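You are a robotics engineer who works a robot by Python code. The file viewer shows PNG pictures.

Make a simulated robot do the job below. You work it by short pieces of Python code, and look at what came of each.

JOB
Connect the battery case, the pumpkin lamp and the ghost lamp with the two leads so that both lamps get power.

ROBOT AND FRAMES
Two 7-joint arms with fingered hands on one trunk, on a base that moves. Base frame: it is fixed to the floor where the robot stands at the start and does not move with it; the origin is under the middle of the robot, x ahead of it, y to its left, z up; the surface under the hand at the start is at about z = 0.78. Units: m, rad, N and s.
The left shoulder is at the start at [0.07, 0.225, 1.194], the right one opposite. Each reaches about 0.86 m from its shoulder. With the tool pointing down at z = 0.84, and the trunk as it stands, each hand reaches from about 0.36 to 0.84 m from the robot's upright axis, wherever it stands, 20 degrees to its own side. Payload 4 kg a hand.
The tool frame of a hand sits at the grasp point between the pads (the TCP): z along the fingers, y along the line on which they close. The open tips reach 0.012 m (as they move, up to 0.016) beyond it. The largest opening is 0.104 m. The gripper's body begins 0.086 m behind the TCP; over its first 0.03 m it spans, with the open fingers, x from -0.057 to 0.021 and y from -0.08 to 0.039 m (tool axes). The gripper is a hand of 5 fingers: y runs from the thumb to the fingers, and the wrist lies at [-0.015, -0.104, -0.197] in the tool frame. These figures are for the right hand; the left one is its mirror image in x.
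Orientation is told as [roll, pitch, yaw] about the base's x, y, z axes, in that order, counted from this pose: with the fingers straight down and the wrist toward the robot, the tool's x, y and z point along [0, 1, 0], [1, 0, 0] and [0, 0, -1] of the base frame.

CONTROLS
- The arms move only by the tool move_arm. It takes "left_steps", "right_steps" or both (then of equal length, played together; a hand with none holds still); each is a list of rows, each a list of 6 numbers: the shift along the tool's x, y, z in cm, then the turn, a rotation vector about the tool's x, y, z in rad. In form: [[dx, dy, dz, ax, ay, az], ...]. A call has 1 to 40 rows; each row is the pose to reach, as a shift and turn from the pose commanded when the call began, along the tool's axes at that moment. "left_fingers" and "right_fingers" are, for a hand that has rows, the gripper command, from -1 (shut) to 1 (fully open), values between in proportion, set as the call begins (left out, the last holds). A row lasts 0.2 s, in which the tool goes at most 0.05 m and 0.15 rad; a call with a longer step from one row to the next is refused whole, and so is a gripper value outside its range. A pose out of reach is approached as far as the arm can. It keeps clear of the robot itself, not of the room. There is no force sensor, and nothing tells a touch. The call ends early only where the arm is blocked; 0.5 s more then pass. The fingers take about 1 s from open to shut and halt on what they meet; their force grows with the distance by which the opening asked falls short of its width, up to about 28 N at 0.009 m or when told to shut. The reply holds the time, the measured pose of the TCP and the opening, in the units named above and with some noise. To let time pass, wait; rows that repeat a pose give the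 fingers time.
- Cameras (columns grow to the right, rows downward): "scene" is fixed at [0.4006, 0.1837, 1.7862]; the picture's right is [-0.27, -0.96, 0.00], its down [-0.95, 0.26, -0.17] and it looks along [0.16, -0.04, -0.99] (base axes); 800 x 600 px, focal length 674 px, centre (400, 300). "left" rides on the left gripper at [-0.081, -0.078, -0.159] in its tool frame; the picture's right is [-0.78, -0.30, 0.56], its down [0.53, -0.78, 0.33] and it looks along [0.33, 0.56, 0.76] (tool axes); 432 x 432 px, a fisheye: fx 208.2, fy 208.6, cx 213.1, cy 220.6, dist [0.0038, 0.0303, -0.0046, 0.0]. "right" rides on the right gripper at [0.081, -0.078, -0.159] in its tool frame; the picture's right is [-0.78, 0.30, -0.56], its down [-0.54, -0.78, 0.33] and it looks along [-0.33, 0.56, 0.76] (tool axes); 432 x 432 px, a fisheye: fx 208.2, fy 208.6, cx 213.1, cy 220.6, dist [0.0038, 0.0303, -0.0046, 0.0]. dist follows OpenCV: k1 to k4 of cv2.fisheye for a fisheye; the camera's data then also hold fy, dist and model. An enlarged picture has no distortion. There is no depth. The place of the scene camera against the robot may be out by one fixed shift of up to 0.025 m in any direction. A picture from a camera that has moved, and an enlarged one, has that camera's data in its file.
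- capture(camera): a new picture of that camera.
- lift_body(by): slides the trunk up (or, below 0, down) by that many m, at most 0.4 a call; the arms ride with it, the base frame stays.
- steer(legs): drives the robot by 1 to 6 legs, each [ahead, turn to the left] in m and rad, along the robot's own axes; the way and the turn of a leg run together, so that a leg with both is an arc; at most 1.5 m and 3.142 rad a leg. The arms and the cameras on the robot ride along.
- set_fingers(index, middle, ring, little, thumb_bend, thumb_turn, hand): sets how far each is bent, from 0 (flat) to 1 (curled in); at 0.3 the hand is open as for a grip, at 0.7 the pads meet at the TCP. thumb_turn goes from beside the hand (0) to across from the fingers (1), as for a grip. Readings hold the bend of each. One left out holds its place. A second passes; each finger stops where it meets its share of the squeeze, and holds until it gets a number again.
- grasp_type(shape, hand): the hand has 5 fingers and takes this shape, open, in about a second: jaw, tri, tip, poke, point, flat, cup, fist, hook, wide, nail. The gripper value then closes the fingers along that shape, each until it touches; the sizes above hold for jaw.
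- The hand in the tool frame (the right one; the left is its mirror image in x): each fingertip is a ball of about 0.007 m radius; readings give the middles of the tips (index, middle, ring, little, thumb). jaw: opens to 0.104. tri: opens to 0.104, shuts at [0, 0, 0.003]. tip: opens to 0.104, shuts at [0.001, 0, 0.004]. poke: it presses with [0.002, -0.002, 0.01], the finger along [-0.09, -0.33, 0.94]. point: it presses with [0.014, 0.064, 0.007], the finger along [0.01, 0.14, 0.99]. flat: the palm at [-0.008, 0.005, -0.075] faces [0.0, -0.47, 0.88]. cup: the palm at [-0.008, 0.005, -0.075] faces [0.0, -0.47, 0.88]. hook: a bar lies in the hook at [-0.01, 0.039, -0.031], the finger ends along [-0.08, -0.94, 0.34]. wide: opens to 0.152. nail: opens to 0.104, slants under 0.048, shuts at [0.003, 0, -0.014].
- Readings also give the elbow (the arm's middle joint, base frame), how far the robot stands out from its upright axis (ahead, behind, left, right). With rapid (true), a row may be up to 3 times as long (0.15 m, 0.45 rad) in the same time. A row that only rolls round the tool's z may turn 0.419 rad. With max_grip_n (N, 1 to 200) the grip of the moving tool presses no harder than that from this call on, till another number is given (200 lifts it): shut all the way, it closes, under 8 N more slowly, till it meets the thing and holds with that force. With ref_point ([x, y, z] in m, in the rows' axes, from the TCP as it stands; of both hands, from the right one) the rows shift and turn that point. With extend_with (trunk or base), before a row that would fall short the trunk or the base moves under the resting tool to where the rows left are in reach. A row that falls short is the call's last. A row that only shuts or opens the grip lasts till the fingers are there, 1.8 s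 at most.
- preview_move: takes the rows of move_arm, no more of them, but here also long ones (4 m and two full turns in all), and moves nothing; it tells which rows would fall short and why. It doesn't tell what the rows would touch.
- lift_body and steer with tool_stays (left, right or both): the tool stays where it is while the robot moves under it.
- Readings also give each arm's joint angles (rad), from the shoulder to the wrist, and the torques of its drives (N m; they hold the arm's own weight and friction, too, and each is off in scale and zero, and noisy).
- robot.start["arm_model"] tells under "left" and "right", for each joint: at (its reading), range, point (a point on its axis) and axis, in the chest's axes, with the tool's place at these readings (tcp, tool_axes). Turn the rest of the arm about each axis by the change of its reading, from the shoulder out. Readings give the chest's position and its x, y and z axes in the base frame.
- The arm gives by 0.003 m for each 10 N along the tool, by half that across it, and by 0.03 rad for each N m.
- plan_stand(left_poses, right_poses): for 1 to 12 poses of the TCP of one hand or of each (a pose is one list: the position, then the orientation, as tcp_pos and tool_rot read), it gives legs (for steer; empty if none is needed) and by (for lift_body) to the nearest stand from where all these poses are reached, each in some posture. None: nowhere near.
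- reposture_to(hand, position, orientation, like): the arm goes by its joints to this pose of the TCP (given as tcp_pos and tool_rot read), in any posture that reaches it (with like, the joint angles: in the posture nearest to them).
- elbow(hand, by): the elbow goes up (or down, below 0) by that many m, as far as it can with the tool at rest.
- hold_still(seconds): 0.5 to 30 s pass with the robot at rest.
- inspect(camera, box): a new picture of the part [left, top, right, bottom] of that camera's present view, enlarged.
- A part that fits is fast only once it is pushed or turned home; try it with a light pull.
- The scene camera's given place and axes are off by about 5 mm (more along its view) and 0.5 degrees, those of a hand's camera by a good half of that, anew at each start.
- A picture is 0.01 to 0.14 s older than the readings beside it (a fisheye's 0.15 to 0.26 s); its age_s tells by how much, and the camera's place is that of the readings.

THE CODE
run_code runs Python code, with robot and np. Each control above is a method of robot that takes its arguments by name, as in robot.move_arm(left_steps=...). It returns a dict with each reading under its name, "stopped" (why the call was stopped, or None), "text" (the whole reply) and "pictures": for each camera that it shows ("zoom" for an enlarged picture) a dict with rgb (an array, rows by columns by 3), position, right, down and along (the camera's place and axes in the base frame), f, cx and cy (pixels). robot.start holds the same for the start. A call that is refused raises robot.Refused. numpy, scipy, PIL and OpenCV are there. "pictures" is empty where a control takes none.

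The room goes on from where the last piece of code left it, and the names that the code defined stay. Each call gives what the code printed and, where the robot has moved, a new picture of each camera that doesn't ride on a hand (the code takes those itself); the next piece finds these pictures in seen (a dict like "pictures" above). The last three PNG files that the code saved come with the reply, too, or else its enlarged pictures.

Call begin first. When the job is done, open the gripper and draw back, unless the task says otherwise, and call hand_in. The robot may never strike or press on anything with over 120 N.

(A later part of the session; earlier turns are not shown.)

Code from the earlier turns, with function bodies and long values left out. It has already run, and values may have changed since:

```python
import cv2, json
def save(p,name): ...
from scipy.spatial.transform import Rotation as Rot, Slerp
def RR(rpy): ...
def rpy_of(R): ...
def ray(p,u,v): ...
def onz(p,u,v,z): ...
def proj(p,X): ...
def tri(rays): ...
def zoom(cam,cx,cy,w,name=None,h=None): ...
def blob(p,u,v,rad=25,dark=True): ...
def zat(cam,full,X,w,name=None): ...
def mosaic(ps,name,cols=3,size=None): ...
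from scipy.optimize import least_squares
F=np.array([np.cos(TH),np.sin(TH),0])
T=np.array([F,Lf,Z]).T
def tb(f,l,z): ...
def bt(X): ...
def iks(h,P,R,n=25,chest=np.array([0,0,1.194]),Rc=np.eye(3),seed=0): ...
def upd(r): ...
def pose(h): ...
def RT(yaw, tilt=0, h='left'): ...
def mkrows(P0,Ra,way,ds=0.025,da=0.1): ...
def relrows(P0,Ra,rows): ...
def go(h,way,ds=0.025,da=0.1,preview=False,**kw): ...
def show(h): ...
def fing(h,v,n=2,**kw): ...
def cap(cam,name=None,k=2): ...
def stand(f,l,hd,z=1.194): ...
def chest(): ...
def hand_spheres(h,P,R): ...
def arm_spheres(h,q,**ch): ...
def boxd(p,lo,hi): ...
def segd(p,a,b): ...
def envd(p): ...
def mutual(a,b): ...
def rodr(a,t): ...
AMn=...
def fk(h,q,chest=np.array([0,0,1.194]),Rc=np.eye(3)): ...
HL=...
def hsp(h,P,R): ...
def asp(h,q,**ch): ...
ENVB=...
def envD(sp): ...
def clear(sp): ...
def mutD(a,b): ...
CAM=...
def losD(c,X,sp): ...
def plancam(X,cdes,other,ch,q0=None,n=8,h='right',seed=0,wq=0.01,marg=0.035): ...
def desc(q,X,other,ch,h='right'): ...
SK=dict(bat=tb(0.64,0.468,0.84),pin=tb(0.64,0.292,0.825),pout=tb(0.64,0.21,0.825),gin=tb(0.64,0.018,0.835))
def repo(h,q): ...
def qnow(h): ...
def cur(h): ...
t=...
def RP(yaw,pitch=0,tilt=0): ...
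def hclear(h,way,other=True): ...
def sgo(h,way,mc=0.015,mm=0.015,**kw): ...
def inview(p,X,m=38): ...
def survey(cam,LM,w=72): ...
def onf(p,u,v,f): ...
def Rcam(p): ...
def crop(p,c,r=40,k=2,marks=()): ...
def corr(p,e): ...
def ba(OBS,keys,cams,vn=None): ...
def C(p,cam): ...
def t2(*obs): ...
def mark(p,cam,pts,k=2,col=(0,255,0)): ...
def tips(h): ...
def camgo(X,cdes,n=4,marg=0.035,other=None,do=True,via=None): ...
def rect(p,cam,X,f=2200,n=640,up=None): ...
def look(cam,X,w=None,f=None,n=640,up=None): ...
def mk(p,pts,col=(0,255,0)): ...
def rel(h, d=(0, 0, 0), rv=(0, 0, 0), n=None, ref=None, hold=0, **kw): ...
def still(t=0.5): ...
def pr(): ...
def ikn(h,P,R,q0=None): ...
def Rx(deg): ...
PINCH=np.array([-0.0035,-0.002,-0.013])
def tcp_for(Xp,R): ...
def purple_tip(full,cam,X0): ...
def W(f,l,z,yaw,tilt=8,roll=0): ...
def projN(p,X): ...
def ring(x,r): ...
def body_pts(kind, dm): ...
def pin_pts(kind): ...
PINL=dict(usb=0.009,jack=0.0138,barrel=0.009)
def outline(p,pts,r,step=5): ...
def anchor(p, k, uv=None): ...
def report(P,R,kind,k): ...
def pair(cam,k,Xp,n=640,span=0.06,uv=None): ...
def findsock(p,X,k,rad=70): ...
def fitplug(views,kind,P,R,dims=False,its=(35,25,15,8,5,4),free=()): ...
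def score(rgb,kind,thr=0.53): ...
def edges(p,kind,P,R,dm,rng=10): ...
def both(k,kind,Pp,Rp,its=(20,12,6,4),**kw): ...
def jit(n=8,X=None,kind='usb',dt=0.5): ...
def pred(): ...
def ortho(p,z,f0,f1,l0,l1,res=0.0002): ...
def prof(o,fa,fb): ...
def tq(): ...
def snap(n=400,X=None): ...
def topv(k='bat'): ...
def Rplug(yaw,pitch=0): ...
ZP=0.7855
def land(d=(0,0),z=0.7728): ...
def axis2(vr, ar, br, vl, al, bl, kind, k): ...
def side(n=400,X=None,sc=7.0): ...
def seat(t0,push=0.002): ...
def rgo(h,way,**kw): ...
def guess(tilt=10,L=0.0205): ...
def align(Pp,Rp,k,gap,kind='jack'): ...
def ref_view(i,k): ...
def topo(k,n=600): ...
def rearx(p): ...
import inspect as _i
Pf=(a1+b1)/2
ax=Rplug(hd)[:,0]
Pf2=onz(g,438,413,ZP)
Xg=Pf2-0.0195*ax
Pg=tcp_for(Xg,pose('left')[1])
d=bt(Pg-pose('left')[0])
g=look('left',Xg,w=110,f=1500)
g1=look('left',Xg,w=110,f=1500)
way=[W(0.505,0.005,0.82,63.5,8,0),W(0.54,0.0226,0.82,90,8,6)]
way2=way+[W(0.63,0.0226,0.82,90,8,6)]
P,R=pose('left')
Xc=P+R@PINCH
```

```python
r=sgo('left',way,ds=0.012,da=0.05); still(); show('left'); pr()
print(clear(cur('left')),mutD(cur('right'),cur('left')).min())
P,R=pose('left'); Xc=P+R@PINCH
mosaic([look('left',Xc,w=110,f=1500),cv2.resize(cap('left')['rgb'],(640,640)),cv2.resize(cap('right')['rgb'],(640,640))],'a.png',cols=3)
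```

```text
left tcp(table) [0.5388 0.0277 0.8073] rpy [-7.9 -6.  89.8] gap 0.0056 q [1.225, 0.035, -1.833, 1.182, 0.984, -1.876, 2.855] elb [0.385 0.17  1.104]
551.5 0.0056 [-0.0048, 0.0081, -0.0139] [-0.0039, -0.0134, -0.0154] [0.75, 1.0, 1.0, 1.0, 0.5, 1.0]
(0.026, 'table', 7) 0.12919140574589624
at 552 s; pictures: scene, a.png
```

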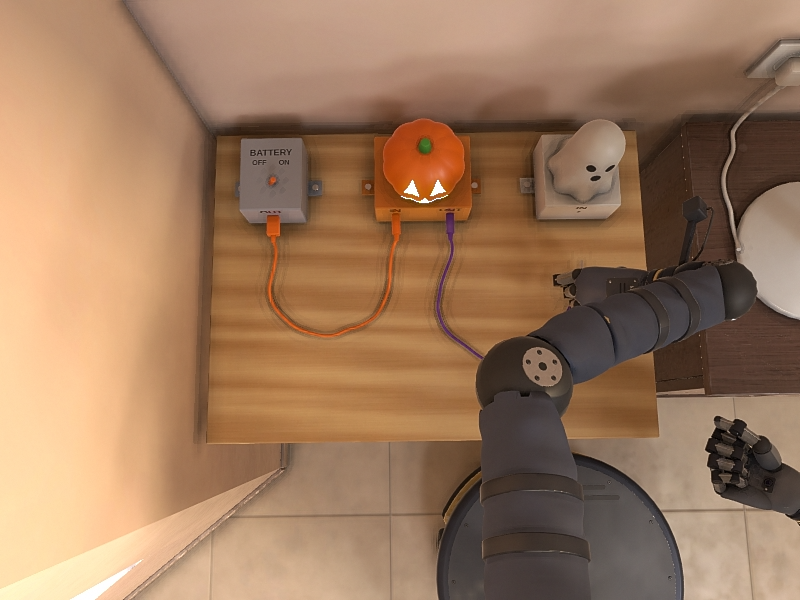

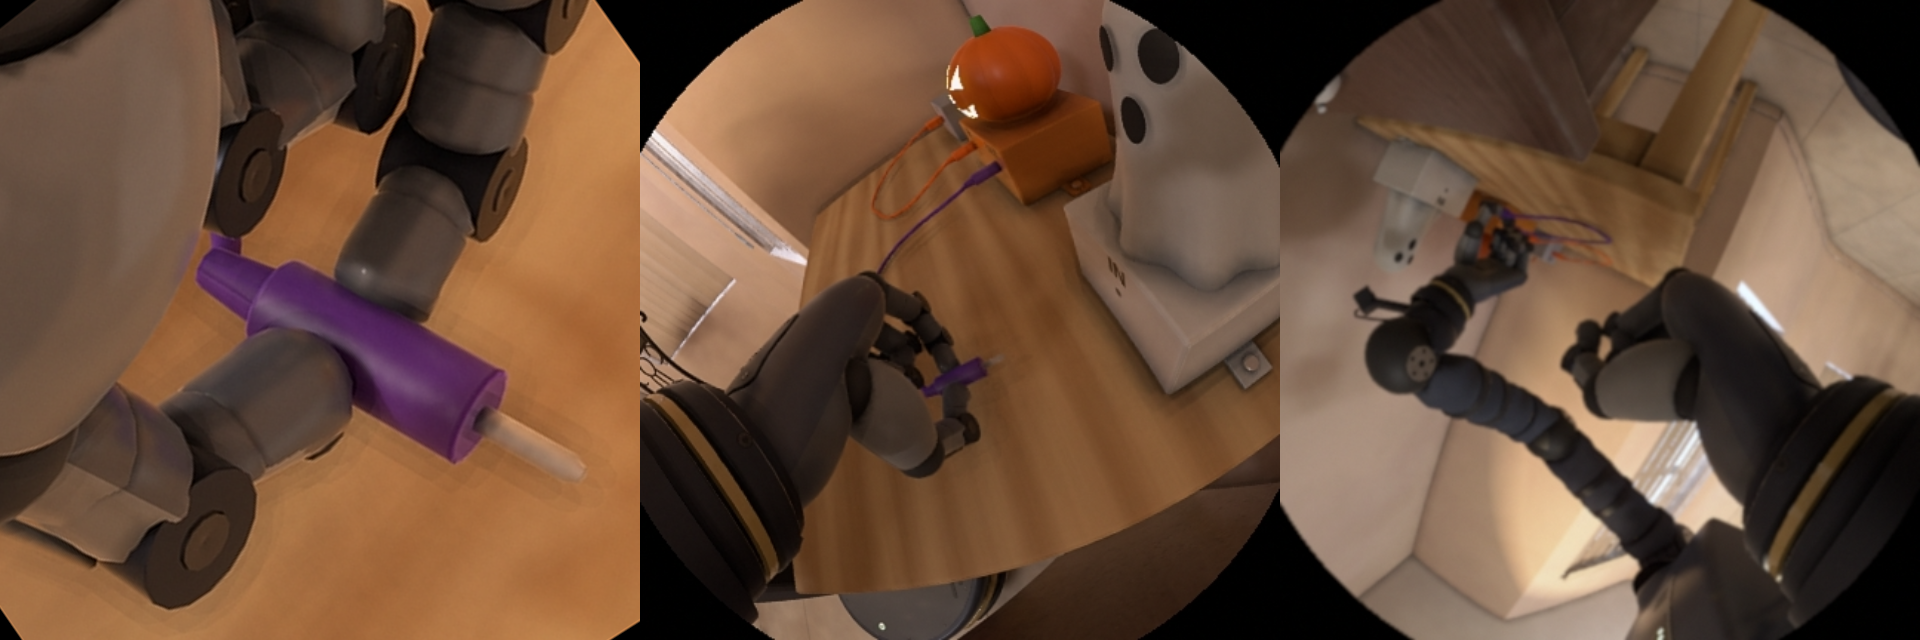

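```python
print(bt(cap('right')['position']))
Pp,Rp=guess(8,0.0195)
vr,sr=pair('right','gin',Pp-0.008*F,span=0.07); vl,sl=pair('left','gin',Pp-0.008*F,span=0.07)
mosaic([vr,vl],'a.png',cols=2); mosaic([mk(sr,[SK['gin']]),mk(sl,[SK['gin']])],'b.png',cols=2)
oth=cur('left'); oth=np.r_[oth,oth+np.r_[0.09*F,0]]
for c in [(0.50,-0.2,0.87),(0.48,-0.17,0.85),(0.45,-0.17,0.85)]:
    camgo(tb(0.62,0.0226,0.82),tb(*c),other=oth,marg=0.03,do=False)
```

```text
[ 0.3085 -0.3062  0.8575]
right anchor mm 3.56 area 1.01
left anchor mm 2.37 area 1.12
0.0276   q [ 0.62  0.72 -1.43  1.72 -0.17  0.32 -2.44] cam [ 0.474 -0.202  0.9  ] tcp [ 0.43 -0.01  0.89] wr [ 0.37 -0.23  0.89] elb [ 0.23 -0.48  1.01] v [-0.38 -0.52  0.77] (0.028, 'fanb', 0) mut 0.028 los 0.004
((0.023, 'guard', 0), np.float64(0.028))
0.0356   q [ 0.51  0.6  -1.35  1.74  0.07  0.13 -2.6 ] cam [ 0.453 -0.165  0.883] tcp [0.43 0.03 0.89] wr [ 0.35 -0.18  0.88] elb [ 0.22 -0.45  0.98] v [-0.46 -0.49  0.74] (0.028, 'fanb', 0) mut 0.028 los 0.004
((0.027, 'fanb', 0), np.float64(0.028))
0.013   q [ 0.25  0.51 -1.11  1.73  0.01  0.16 -2.62] cam [ 0.426 -0.169  0.858] tcp [0.43 0.02 0.89] wr [ 0.32 -0.17  0.87] elb [ 0.16 -0.42  0.94] v [-0.46 -0.43  0.78] (0.029, 'fanb', 0) mut 0.029 los 0.005
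((0.028, 'cab', 0), np.float64(0.029))
at 552 s; pictures: a.png, b.png
```

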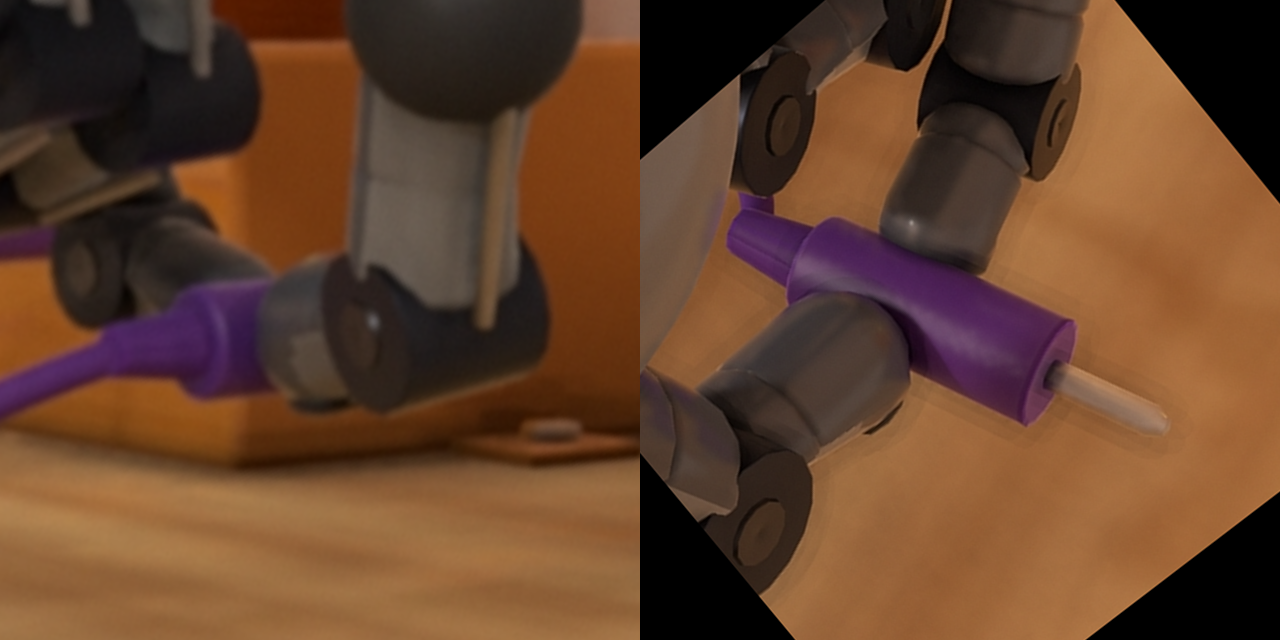

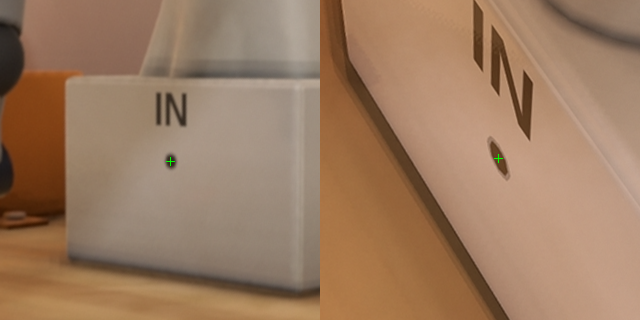

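```python
print(ENVB)
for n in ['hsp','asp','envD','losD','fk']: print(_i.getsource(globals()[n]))
mosaic([look('scene',tb(0.55,-0.27,0.82),w=300,f=1500,n=700)],'a.png',cols=1)
```

```text
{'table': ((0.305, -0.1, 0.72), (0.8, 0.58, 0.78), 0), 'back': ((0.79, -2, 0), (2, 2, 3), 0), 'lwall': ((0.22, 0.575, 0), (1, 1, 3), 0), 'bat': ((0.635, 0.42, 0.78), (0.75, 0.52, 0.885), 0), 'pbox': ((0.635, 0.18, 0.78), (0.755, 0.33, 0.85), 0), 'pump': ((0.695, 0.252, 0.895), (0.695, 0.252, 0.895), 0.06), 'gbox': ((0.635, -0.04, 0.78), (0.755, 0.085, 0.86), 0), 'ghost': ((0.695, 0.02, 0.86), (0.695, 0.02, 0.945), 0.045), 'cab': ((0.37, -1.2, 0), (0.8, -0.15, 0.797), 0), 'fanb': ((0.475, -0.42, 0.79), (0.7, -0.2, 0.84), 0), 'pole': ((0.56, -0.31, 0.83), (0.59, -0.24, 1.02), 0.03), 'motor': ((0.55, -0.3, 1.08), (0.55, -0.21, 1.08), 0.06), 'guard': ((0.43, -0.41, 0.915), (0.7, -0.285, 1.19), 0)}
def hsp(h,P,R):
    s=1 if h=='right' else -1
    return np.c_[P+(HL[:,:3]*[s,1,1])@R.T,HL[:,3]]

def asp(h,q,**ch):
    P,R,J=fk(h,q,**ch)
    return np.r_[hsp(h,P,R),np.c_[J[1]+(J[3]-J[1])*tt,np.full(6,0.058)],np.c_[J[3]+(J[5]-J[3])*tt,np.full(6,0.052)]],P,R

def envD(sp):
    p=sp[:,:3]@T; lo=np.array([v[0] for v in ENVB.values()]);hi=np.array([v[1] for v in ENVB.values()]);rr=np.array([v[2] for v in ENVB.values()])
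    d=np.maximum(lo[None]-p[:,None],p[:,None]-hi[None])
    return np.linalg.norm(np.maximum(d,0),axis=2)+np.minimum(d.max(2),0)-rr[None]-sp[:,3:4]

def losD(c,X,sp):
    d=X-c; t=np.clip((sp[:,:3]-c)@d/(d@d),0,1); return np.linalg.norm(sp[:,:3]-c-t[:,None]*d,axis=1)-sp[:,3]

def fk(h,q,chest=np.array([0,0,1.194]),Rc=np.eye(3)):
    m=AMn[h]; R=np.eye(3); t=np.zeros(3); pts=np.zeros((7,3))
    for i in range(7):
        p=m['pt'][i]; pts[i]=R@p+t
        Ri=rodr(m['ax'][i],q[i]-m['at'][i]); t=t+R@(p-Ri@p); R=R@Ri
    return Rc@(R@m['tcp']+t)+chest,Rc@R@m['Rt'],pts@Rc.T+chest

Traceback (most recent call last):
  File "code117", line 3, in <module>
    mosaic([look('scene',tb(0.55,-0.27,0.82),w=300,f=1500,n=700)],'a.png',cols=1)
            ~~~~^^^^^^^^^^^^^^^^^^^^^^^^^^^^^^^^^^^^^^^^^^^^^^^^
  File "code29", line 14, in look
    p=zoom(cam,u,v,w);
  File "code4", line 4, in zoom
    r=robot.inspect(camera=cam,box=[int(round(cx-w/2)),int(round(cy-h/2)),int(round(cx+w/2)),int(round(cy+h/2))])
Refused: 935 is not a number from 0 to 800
at 552 s; pictures: none, as the robot has not moved
```

```python
print(HL)
def plan2(X,other,ch,q0,n=14,seed=0,marg=0.028,offmax=0.8,amin=66,dmax=0.36,wq=0.02,zc=0.86):
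    h='right'; rg=AMn[h]['rg']; rng=np.random.default_rng(seed); out=[]
    trunk=np.array([np.r_[ch['chest']+[0,0,dz],r] for dz,r in [(0,0.14),(-0.15,0.13),(-0.3,0.09)]])
    def res(q):
        sp,P,R=asp(h,q,**ch); c=P+R@CAM[h][0]; v=(R@CAM[h][1]).T@(X-c); dd=np.linalg.norm(v); v/=dd
        off=np.arccos(v[2]); e=bt(X-c); ang=np.arctan2(e[1],e[0])
        own=losD(c+0.05*(X-c)/dd,X,sp[2:9]).min()
        return np.r_[max(0,np.radians(amin)-ang)*1.5,max(0,dd-dmax)*3,(c[2]-zc)*1.5,max(0,off-offmax)*2.0,max(0,0.015-own)*20,np.maximum(0,marg-envD(sp).min(1))*30,np.maximum(0,marg-mutD(sp,other).min(1))*30,
            np.maximum(0,0.03-mutD(sp[np.r_[0:9,14:21]],trunk).min(1))*20,np.maximum(0,0.25-np.minimum(q-rg[:,0],rg[:,1]-q))*1.0,(q-q0)*wq]
    for k in range(n):
        qs=q0 if k==0 else (q0+rng.normal(size=7)*0.5 if k<n//2 else rg[:,0]+(0.15+0.7*rng.random(7))*(rg[:,1]-rg[:,0]))
        s=least_squares(res,np.clip(qs,rg[:,0]+1e-3,rg[:,1]-1e-3),bounds=(rg[:,0],rg[:,1]),max_nfev=80); out.append((s.cost,s.x))
    out.sort(key=lambda a:a[0]); return out
Xt=tb(0.635,0.0226,0.82)
for amin in (62,70):
    o=plan2(Xt,oth,chest(),qnow('right'),amin=amin)
    for c,q in o[:6]:
        print(round(c,4),end=''); desc(q,Xt,oth,chest())
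cap('scene','a.png',k=1)
```

```text
[[ 0.081 -0.078 -0.159  0.032]
 [ 0.05  -0.085 -0.165  0.02 ]
 [-0.015 -0.104 -0.197  0.055]
 [-0.015 -0.06  -0.14   0.047]
 [-0.017 -0.02  -0.09   0.042]
 [-0.017  0.015 -0.055  0.04 ]
 [ 0.     0.02  -0.015  0.014]
 [ 0.    -0.025 -0.015  0.014]
 [ 0.    -0.035 -0.05   0.02 ]]
0.0166   q [ 0.2   0.86 -0.95  1.91  0.31  0.05 -2.28] cam [ 0.418 -0.316  0.857] tcp [ 0.49 -0.14  0.89] wr [ 0.33 -0.29  0.91] elb [ 0.13 -0.52  1.  ] v [-0.19 -0.09  0.98] (0.027, 'fanb', 0) mut 0.038 los -0.008
0.0169   q [ 0.01  0.77 -0.78  1.76 -0.09  0.66 -2.42] cam [ 0.418 -0.312  0.857] tcp [ 0.42 -0.13  0.93] wr [ 0.31 -0.31  0.86] elb [ 0.09 -0.5   0.98] v [-0.22 -0.5   0.84] (0.027, 'guard', 0) mut 0.047 los -0.008
0.0171   q [ 0.03  0.78 -0.79  1.83  0.21  0.42 -2.5 ] cam [ 0.418 -0.318  0.857] tcp [ 0.47 -0.14  0.93] wr [ 0.32 -0.3   0.88] elb [ 0.1  -0.5   0.98] v [-0.11 -0.37  0.92] (0.027, 'fanb', 0) mut 0.028 los -0.008
0.0171   q [ 0.36  0.96 -1.1   1.93 -0.76  0.2  -0.95] cam [ 0.418 -0.312  0.857] tcp [ 0.46 -0.12  0.88] wr [ 0.34 -0.31  0.93] elb [ 0.16 -0.54  1.03] v [-0.39  0.    0.92] (0.027, 'fanb', 0) mut 0.041 los -0.008
0.0176   q [ 0.11  0.87 -0.93  1.77  0.22  0.87 -2.47] cam [ 0.418 -0.318  0.857] tcp [ 0.41 -0.16  0.97] wr [ 0.31 -0.33  0.86] elb [ 0.11 -0.52  1.  ] v [-0.2  -0.65  0.73] (0.027, 'fanb', 0) mut 0.039 los -0.008
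0.0189   q [-0.05  0.85 -0.63  1.87  0.08  0.74 -1.83] cam [ 0.418 -0.325  0.857] tcp [ 0.45 -0.19  0.99] wr [ 0.32 -0.34  0.9 ] elb [ 0.08 -0.52  1.  ] v [-0.32 -0.6   0.74] (0.027, 'fanb', 0) mut 0.028 los -0.009
0.0597   q [ 0.02  0.81 -0.76  1.84  0.3   0.39 -2.54] cam [ 0.419 -0.34   0.857] tcp [ 0.48 -0.17  0.93] wr [ 0.32 -0.32  0.88] elb [ 0.09 -0.51  0.99] v [-0.04 -0.31  0.95] (0.027, 'guard', 0) mut 0.039 los -0.009
0.0602   q [-0.03  0.8  -0.7   1.76  0.03  0.62 -2.48] cam [ 0.42  -0.348  0.858] tcp [ 0.45 -0.17  0.93] wr [ 0.31 -0.33  0.86] elb [ 0.08 -0.5   0.98] v [-0.08 -0.41  0.91] (0.026, 'fanb', 0) mut 0.047 los -0.009
0.0604   q [-0.08  0.83 -0.59  1.86 -0.03  0.64 -1.93] cam [ 0.419 -0.341  0.858] tcp [ 0.45 -0.19  0.97] wr [ 0.32 -0.35  0.89] elb [ 0.07 -0.51  0.99] v [-0.21 -0.52  0.83] (0.027, 'fanb', 0) mut 0.031 los -0.009
0.0614   q [ 0.14  0.86 -0.88  1.9   0.26  0.14 -2.29] cam [ 0.419 -0.325  0.857] tcp [ 0.49 -0.15  0.9 ] wr [ 0.33 -0.3   0.9 ] elb [ 0.12 -0.52  1.  ] v [-0.16 -0.15  0.98] (0.027, 'fanb', 0) mut 0.038 los -0.009
0.0619   q [ 0.03  0.87 -0.61  1.91 -1.2   0.75 -0.66] cam [ 0.418 -0.334  0.856] tcp [ 0.41 -0.14  0.87] wr [ 0.35 -0.34  0.93] elb [ 0.1  -0.52  1.  ] v [-0.57  0.12  0.81] (0.027, 'fanb', 0) mut 0.075 los -0.009
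0.0621   q [ 0.29  1.03 -1.01  1.92 -0.79  0.47 -1.01] cam [ 0.419 -0.34   0.858] tcp [ 0.42 -0.15  0.88] wr [ 0.34 -0.35  0.93] elb [ 0.14 -0.55  1.05] v [-0.53  0.06  0.85] (0.026, 'guard', 0) mut 0.072 los -0.009
at 552 s; pictures: a.png
```

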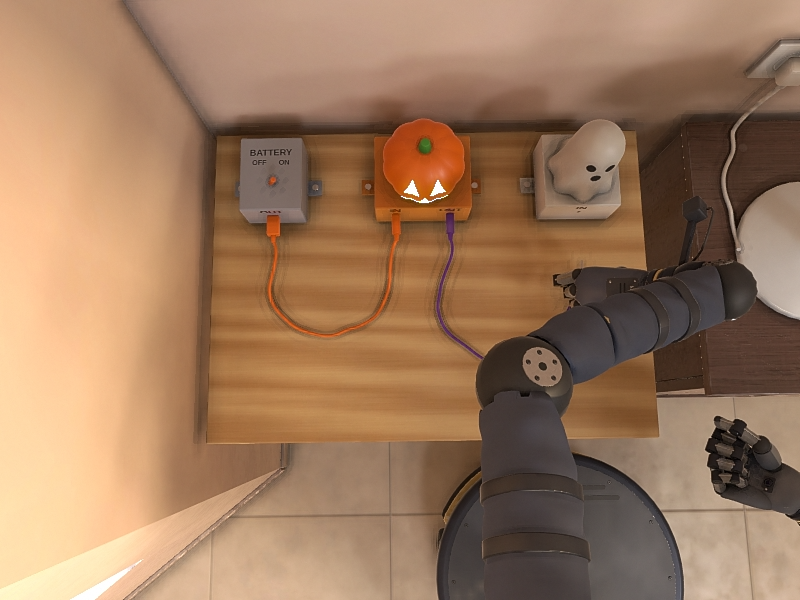

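```python
envD0=envD
KEYS=list(ENVB)
def envD(sp):
    D=envD0(sp); p=sp[:,:3]@T
    dr=np.hypot(p[:,0]-0.59,p[:,1]+0.315)-0.113; dz=p[:,2]-0.84
    D[:,KEYS.index('fanb')]=np.hypot(np.maximum(dr,0),np.maximum(dz,0))+np.minimum(np.maximum(dr,dz),0)-sp[:,3]
    dr=np.hypot(p[:,0]-0.565,p[:,2]-1.05)-0.14; dl=np.abs(p[:,1]+0.3475)-0.0625
    D[:,KEYS.index('guard')]=np.hypot(np.maximum(dr,0),np.maximum(dl,0))+np.minimum(np.maximum(dr,dl),0)-sp[:,3]
    return D
Xt=tb(0.635,0.0226,0.82); SOL=[]
for amin,dm in ((60,0.30),(64,0.36)):
    o=plan2(Xt,oth,chest(),qnow('right'),amin=amin,dmax=dm,n=10)
    for c,q in o[:5]:
        print(len(SOL),round(c,4),end=''); desc(q,Xt,oth,chest()); SOL.append(q)
for c in [(0.51,-0.2,0.87),(0.49,-0.24,0.87)]:
    camgo(tb(0.62,0.0226,0.82),tb(*c),other=oth,marg=0.028,do=False)
mosaic([look('right',tb(0.56,-0.3,0.9),w=200,f=500,n=640)],'a.png',cols=1)
```

```text
0 0.0048   q [ 0.44  0.76 -1.21  1.71 -0.23  0.49 -2.4 ] cam [ 0.47  -0.241  0.893] tcp [ 0.43 -0.05  0.91] wr [ 0.37 -0.26  0.88] elb [ 0.19 -0.49  1.  ] v [-0.34 -0.53  0.78] (0.028, 'pole', 0) mut 0.029 los -0.006
1 0.0051   q [ 0.28  0.72 -0.97  1.7  -0.41  0.7  -2.2 ] cam [ 0.471 -0.243  0.893] tcp [ 0.41 -0.06  0.94] wr [ 0.37 -0.27  0.88] elb [ 0.16 -0.48  0.98] v [-0.31 -0.65  0.69] (0.027, 'pole', 0) mut 0.028 los -0.006
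2 0.0123   q [ 0.16  0.74 -0.84  1.77 -0.46  0.72 -2.05] cam [ 0.456 -0.26   0.89 ] tcp [ 0.41 -0.08  0.95] wr [ 0.35 -0.29  0.89] elb [ 0.13 -0.49  0.97] v [-0.35 -0.63  0.69] (0.027, 'fanb', 0) mut 0.03 los -0.007
3 0.0192   q [-0.02  0.63 -0.47  1.88 -1.07  0.9  -1.16] cam [ 0.449 -0.273  0.889] tcp [ 0.41 -0.09  0.94] wr [ 0.36 -0.31  0.93] elb [ 0.09 -0.46  0.95] v [-0.61 -0.4   0.68] (0.028, 'fanb', 0) mut 0.028 los -0.007
4 0.1796   q [ 1.51  0.72 -1.47  1.98 -1.27  1.43 -0.63] cam [ 0.528 -0.143  1.176] tcp [ 0.4  -0.09  1.04] wr [ 0.45 -0.19  1.23] elb [ 0.34 -0.48  1.21] v [-0.61 -0.45  0.65] (0.027, 'motor', 0) mut 0.027 los -0.032
5 0.0113   q [ 0.05  0.8  -0.72  1.77 -0.24  0.77 -2.26] cam [ 0.445 -0.318  0.89 ] tcp [ 0.42 -0.14  0.96] wr [ 0.34 -0.33  0.88] elb [ 0.1  -0.5   0.98] v [-0.17 -0.6   0.78] (0.028, 'guard', 0) mut 0.028 los -0.008
6 0.0114   q [ 0.64  1.   -1.37  1.94 -1.06  0.26 -0.79] cam [ 0.448 -0.309  0.89 ] tcp [ 0.45 -0.11  0.88] wr [ 0.36 -0.31  0.95] elb [ 0.2  -0.54  1.07] v [-0.49  0.02  0.87] (0.026, 'guard', 0) mut 0.039 los -0.008
7 0.0119   q [-0.03  0.75 -0.39  1.89 -0.74  0.93 -1.02] cam [ 0.445 -0.317  0.89 ] tcp [ 0.43 -0.15  0.99] wr [ 0.36 -0.36  0.94] elb [ 0.09 -0.49  0.97] v [-0.58 -0.41  0.7 ] (0.028, 'fanb', 0) mut 0.028 los -0.008
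8 0.0134   q [ 0.13  0.81 -0.84  1.77  0.    0.41 -2.62] cam [ 0.446 -0.332  0.89 ] tcp [ 0.47 -0.14  0.92] wr [ 0.34 -0.32  0.88] elb [ 0.12 -0.51  0.99] v [-0.07 -0.3   0.95] (0.027, 'fanb', 0) mut 0.028 los -0.008
9 0.0159   q [-0.04  0.81 -0.54  1.84 -0.09  0.82 -1.88] cam [ 0.446 -0.336  0.89 ] tcp [ 0.45 -0.19  1.02] wr [ 0.34 -0.35  0.91] elb [ 0.08 -0.51  0.99] v [-0.19 -0.7   0.69] (0.028, 'fanb', 0) mut 0.027 los -0.009
0.0236   q [ 0.63  0.7  -1.43  1.67 -0.17  0.38 -2.33] cam [ 0.481 -0.199  0.883] tcp [ 0.43 -0.01  0.89] wr [ 0.38 -0.23  0.88] elb [ 0.23 -0.47  1.01] v [-0.45 -0.49  0.75] (0.027, 'table', 5) mut 0.026 los 0.004
((0.026, 'cab', 3), np.float64(0.026))
0.0131   q [ 0.43  0.75 -1.19  1.7  -0.26  0.47 -2.39] cam [ 0.471 -0.239  0.892] tcp [ 0.43 -0.05  0.9 ] wr [ 0.37 -0.26  0.88] elb [ 0.19 -0.49  1.  ] v [-0.31 -0.49  0.81] (0.026, 'cab', 2) mut 0.027 los 0.003
((0.026, 'cab', 2), np.float64(0.027))
at 552 s; pictures: a.png
```

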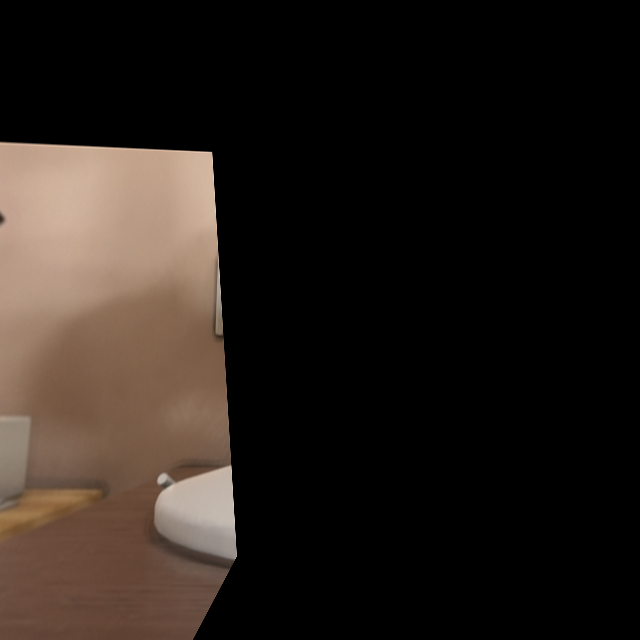

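```python
Pq,Rq,_=fk('right',SOL[0],**chest()); P0,R0=pose('right')
Rm=Rot.from_rotvec(Rot.from_matrix(Rq@R0.T).as_rotvec()*0.55).as_matrix()@R0
w1=(P0+(Pq-P0)*0.55+np.array([0,0,0.015]),Rm)
print(hclear('right',[w1,(Pq,Rq)])); print(go('right',[w1,(Pq,Rq)],preview=True)['text'][:300])
sgo('right',[w1],ds=0.015,da=0.06); still(); show('right'); print(clear(cur('right')),mutD(cur('right'),cur('left')).min().round(3))
cap('right','a.png')
```

```text
((-0.008, 'guard', 0), np.float64(0.029))
right hand would fall short: row 20, 21, 22, 23, 24, 25, 26, 27, 28, 29, 30, 31, 32, 33, 34, 35 (row 20: the arm would meet the robot's body; short by 0.002 m and 0.087 rad; another posture of the arm reaches the last pose; with extend_with the robot looks for a place from which the rows are in reac
Traceback (most recent call last):
  File "code120", line 5, in <module>
    sgo('right',[w1],ds=0.015,da=0.06); still(); show('right'); print(clear(cur('right')),mutD(cur('right'),cur('left')).min().round(3))
    ~~~^^^^^^^^^^^^^^^^^^^^^^^^^^^^^^^
  File "code20", line 13, in sgo
    if b[0]<mc or m<mm: raise Exception('clearance %s %s'%(b,m))
                        ^^^^^^^^^^^^^^^^^^^^^^^^^^^^^^^^^^^^^^^^
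Exception: clearance (-0.008, 'guard', 0) 0.04
at 552 s; pictures: scene
```

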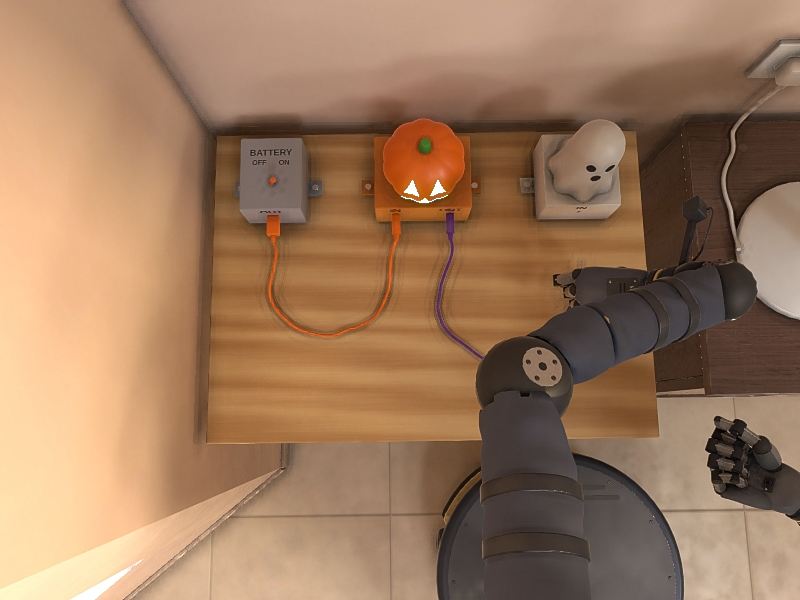

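```python
R0=np.array([[0,1,0],[1,0,0],[0,0,-1.]]).T
for h in('left','right'):
    P_,R_=pose(h); Pk,Rk,_=fk(h,qnow(h),**chest()); print(h,np.linalg.norm(P_-Pk).round(4),Rot.from_matrix(R_@Rk.T).magnitude().round(4))
Pa_,Ra_=pose('right')
Rm=Rot.from_rotvec(Rot.from_matrix(Rq@Ra_.T).as_rotvec()*0.55).as_matrix()@Ra_
w1=(Pa_+(Pq-Pa_)*0.55+np.array([0,0,0.012]),Rm)
print(hclear('right',[w1,(Pq,Rq)])); t=go('right',[w1,(Pq,Rq)],preview=True)['text']; print(t[:300])
if t.startswith('every'):
    sgo('right',[w1],ds=0.015,da=0.06); still(); show('right'); print(clear(cur('right')),mutD(cur('right'),cur('left')).min().round(3))
cap('right','a.png')
```

```text
Traceback (most recent call last):
  File "code122", line 3, in <module>
    P_,R_=pose(h); Pk,Rk,_=fk(h,qnow(h),**chest()); print(h,np.linalg.norm(P_-Pk).round(4),Rot.from_matrix(R_@Rk.T).magnitude().round(4))
                                                                                           ^^^^^^^^^^^^^^^^^^^^^^^^^^^^^^^^^^^^^^^^^^
AttributeError: 'float' object has no attribute 'round'
at 552 s; pictures: none, as the robot has not moved
```

```python
for h in('left','right'):
    P_,R_=pose(h); Pk,Rk,_=fk(h,qnow(h),**chest()); e_=Rot.from_matrix(R_@Rk.T).magnitude(); print(h,np.linalg.norm(P_-Pk),e_); assert e_<0.03
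Pa_,Ra_=pose('right')
Rm=Rot.from_rotvec(Rot.from_matrix(Rq@Ra_.T).as_rotvec()*0.55).as_matrix()@Ra_
w1=(Pa_+(Pq-Pa_)*0.55+np.array([0,0,0.012]),Rm)
print(hclear('right',[w1,(Pq,Rq)])); t=go('right',[w1,(Pq,Rq)],preview=True)['text']; print(t[:300])
if t.startswith('every'):
    sgo('right',[w1],ds=0.015,da=0.06); still(); show('right'); print(clear(cur('right')),mutD(cur('right'),cur('left')).min().round(3))
cap('right','a.png')
```

```text
left 0.001540051679060489 0.0013466867409653656
right 0.0015927679880526938 0.002024935137953894
((0.028, 'pole', 0), np.float64(0.029))
every row is in reach
right fingertips at the last pose, as now bent (base frame): [[0.387, -0.208, 0.881], [0.374, -0.201, 0.881], [0.357, -0.199, 0.877], [0.345, -0.197, 0.874], [0.42, -0.174, 0.886]]
right tcp(table) [ 0.3849 -0.0815  0.9212] rpy [179.9  52.8  69.7] gap 0.096 q [0.148, 0.864, -1.023, 1.918, -0.105, 0.405, -2.501] elb [ 0.12  -0.515  0.996]
(0.049, 'cab', 4) 0.067
at 553 s; pictures: scene, a.png
```

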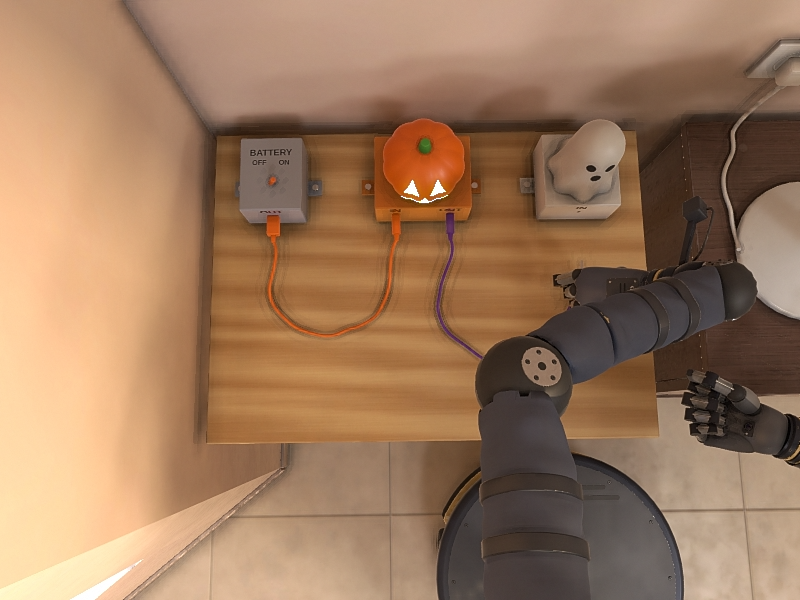

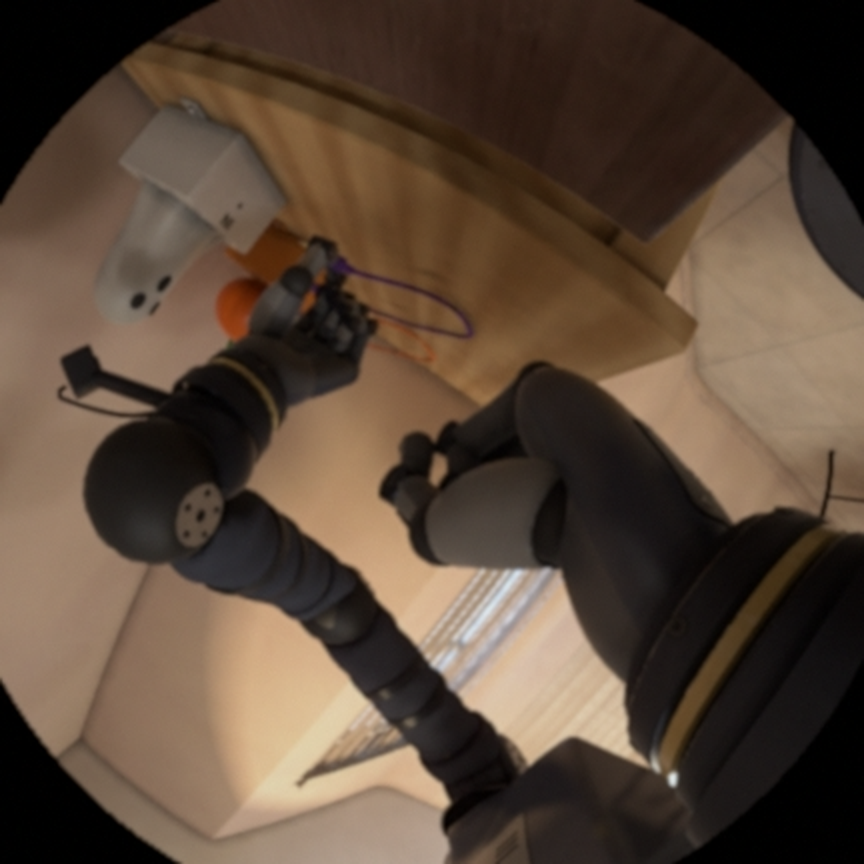

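```python
sgo('right',[(Pq,Rq)],ds=0.012,da=0.05); still(); show('right'); print(clear(cur('right')),mutD(cur('right'),cur('left')).min().round(3)); print(bt(cap('right')['position']))
show('left'); pr()
Pp,Rp=guess(8,0.0195)
vr,sr=pair('right','gin',Pp-0.008*F,span=0.07); vl,sl=pair('left','gin',Pp-0.008*F,span=0.07)
mosaic([vr,vl],'a.png',cols=2); mosaic([mk(sr,[SK['gin']]),mk(sl,[SK['gin']])],'b.png',cols=2)
```

```text
right tcp(table) [ 0.4278 -0.0515  0.9064] rpy [166.6  54.7  66. ] gap 0.096 q [0.429, 0.766, -1.19, 1.717, -0.248, 0.485, -2.388] elb [ 0.187 -0.491  0.998]
(0.027, 'fanb', 0) 0.031
[ 0.4709 -0.2414  0.8929]
left tcp(table) [0.5386 0.0277 0.8075] rpy [-7.9 -5.9 89.8] gap 0.0056 q [1.227, 0.037, -1.831, 1.185, 0.984, -1.878, 2.855] elb [0.385 0.17  1.104]
555.4 0.0056 [-0.0048, 0.0081, -0.0139] [-0.0039, -0.0134, -0.0154] [0.75, 1.0, 1.0, 1.0, 0.5, 1.0]
right anchor mm 3.33 area 1.06
left anchor mm 2.24 area 1.1
at 555 s; pictures: scene, a.png, b.png
```

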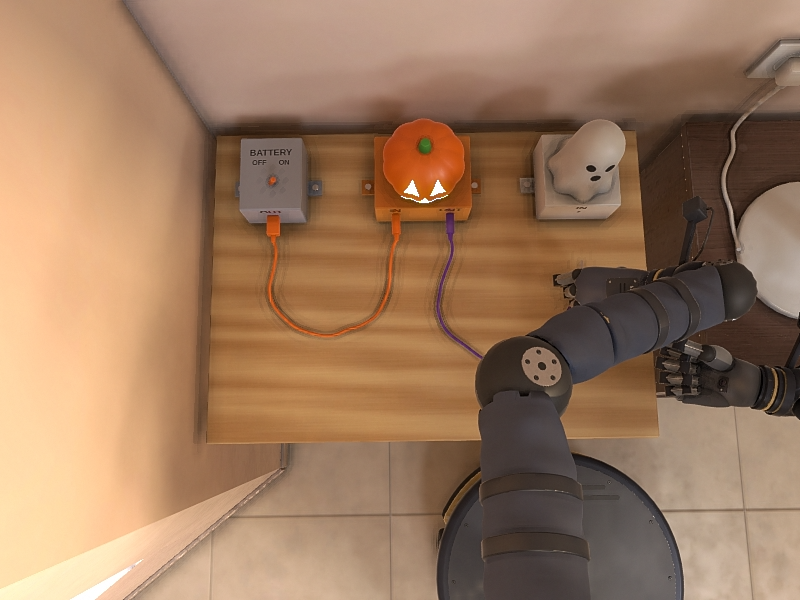

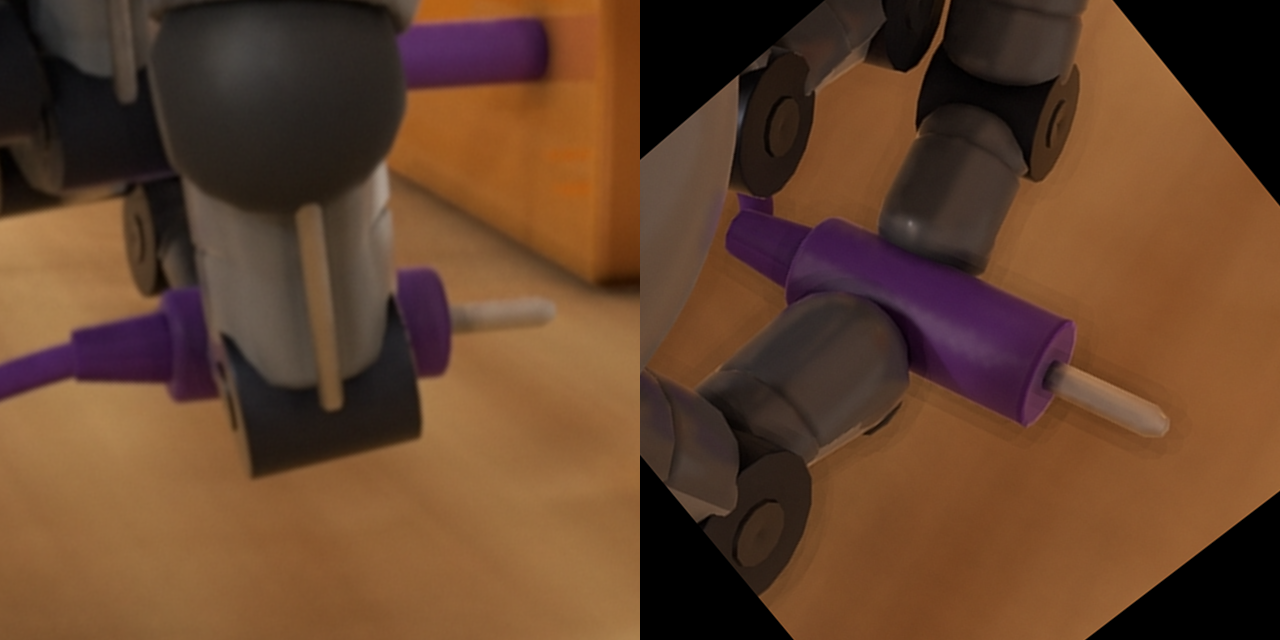

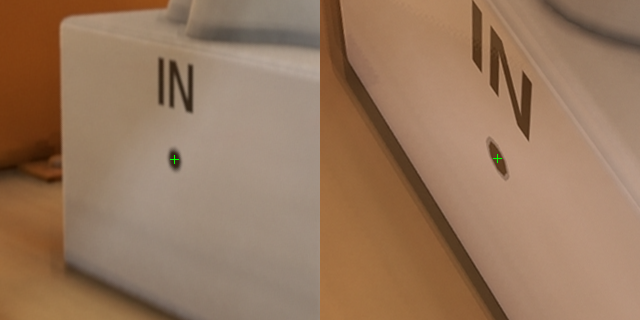

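```python
Pp,Rp=axis2(vr,(556,311),(75,354),vl,(527,427),(96,229),'jack','gin')
tip=Pp+Rp[:,0]*PINL['jack']
P_,R_=pose('left'); print('in tool',R_.T@(Pp-P_),R_.T@Rp[:,0])
pts=[tip,Pp,Pp-0.03*Rp[:,0],Pp-0.041*Rp[:,0]]
mosaic([mk(vr,pts),mk(vl,pts)],'a.png',cols=2)
```

```text
along mismatch mm 1.0
tip - socket (f,l,z) mm [-72.8    0.54   0.75] roll,pitch(down+),yaw [ 0.  -1.4 -2.5]
in tool [-0.0244 -0.0026 -0.0094] [-0.9933 -0.0372  0.1098]
at 555 s; pictures: a.png
```

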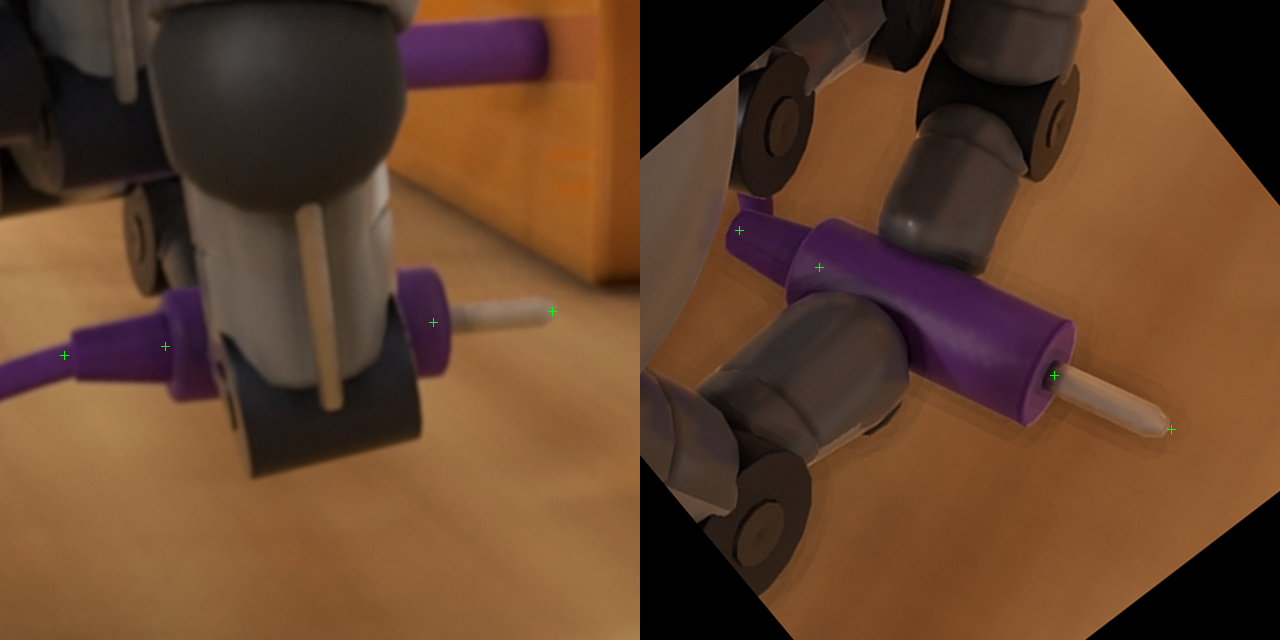

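```python
Pp,Rp=align(Pp,Rp,'gin',0); show('left')
rel('left',(0.012,0,0),n=3); still(); Pp=Pp+0.012*F; show('left'); pr()
P_,R_=pose('left'); print(go('left',[(P_+0.082*F,R_)],preview=True)['text'][:200])
vr,sr=pair('right','gin',Pp-0.008*F,span=0.07); vl,sl=pair('left','gin',Pp-0.008*F,span=0.07)
pts=[Pp+0.0138*F,Pp,Pp-0.04*F]
mosaic([mk(vr,pts),mk(vl,pts)],'a.png',cols=2); mosaic([mk(sr,[SK['gin']]),mk(sl,[SK['gin']])],'b.png',cols=2)
```

```text
left tcp(table) [0.5399 0.0234 0.8076] rpy [-6.4 -6.  92.1] gap 0.0057 q [1.22, 0.012, -1.812, 1.129, 1.009, -1.895, 2.847] elb [0.383 0.161 1.104]
left tcp(table) [0.55   0.0245 0.807 ] rpy [-6.4 -6.  92.2] gap 0.0058 q [1.222, -0.005, -1.81, 1.068, 1.002, -1.874, 2.806] elb [0.384 0.154 1.107]
558.1 0.0058 [-0.005, 0.0079, -0.0141] [-0.005, -0.0131, -0.0151] [0.75, 1.0, 1.0, 1.0, 0.5, 1.0]
every row is in reach
left fingertips at the last pose, as now bent (base frame): [[0.624, -0.13, 0.824], [0.603, -0.142, 0.864], [0.585, -0.139, 0.869], [0.572, -0.139, 0.874], [0.619, -0.151, 0.822]
right anchor mm 3.32 area 1.04
left anchor mm 2.42 area 1.13
at 558 s; pictures: scene, a.png, b.png
```

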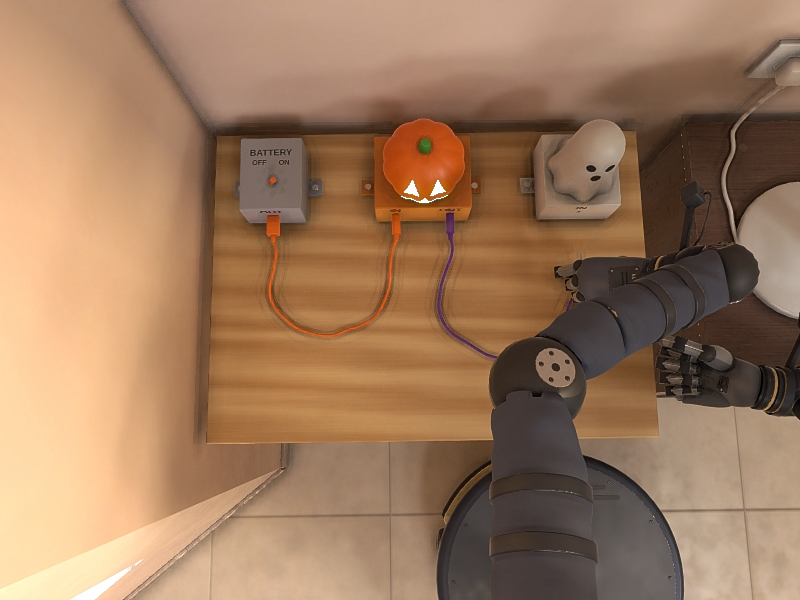

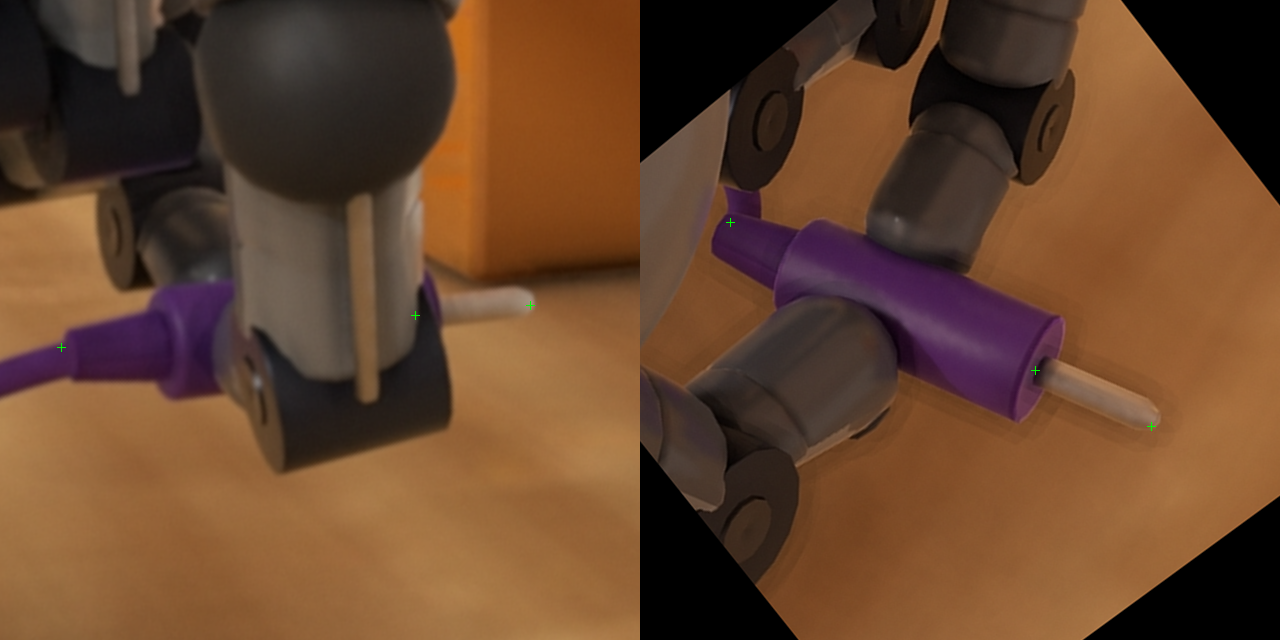

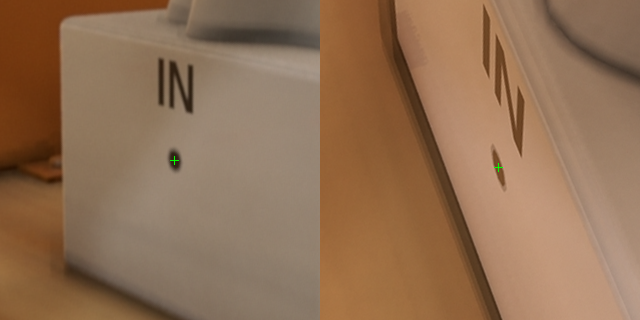

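```python
Pp,Rp=axis2(vr,(535,301),(70,355),vl,(519,418),(82,234),'jack','gin')
P_,R_=pose('left'); print('in tool',R_.T@(Pp-P_),R_.T@Rp[:,0])
print(clear(cur('left')), bt(cap('left')['position']))
```

```text
along mismatch mm 1.01
tip - socket (f,l,z) mm [-60.1    1.41  -0.04] roll,pitch(down+),yaw [ 0.  -0.5  3.1]
in tool [-0.0254 -0.0009 -0.0096] [-0.9944  0.0177  0.1045]
(0.025, 'table', 7) [ 0.6178 -0.0684  0.9648]
at 558 s; pictures: none, as the robot has not moved
```

```python
def anchQ(cam,k):
    s=look(cam,SK[k],n=320,f=1400); b=findsock(s,SK[k],k); o,d=ray(s,*b[1]); t=SK[k]-o; t/=np.linalg.norm(t); return Rot.from_rotvec(np.cross(d,t)).as_matrix()
def turn(p,Q):
    q=dict(p)
    for a in('right','down','along'): q[a]=Q@p[a]
    return q
QL=anchQ('left','gin'); QR=anchQ('right','gin'); print(np.degrees(Rot.from_matrix(QL).as_rotvec()@T),np.degrees(Rot.from_matrix(QR).as_rotvec()@T))
CR=tb(0.648,0.0226-0.05,0.849); CL=tb(0.648,0.0226+0.05,0.849)
fR=turn(look('left',CR,w=80,f=1500,n=480),QL); fL=turn(look('left',CL,w=80,f=1500,n=480),QL)
rR=turn(look('right',CR,w=72,f=2000,n=480),QR); rL=turn(look('right',CL,w=72,f=2000,n=480),QR)
mosaic([mk(fR,[CR]),mk(fL,[CL]),mk(rR,[CR]),mk(rL,[CL])],'a.png',cols=2)
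FAR=turn(look('left',tb(0.65,0.0226,0.84),w=170,f=900,n=900),QL)
mosaic([FAR],'b.png',cols=1)
```

```text
[0.4817 0.4915 0.4063] [0.0651 0.1152 0.5707]
at 558 s; pictures: a.png, b.png
```

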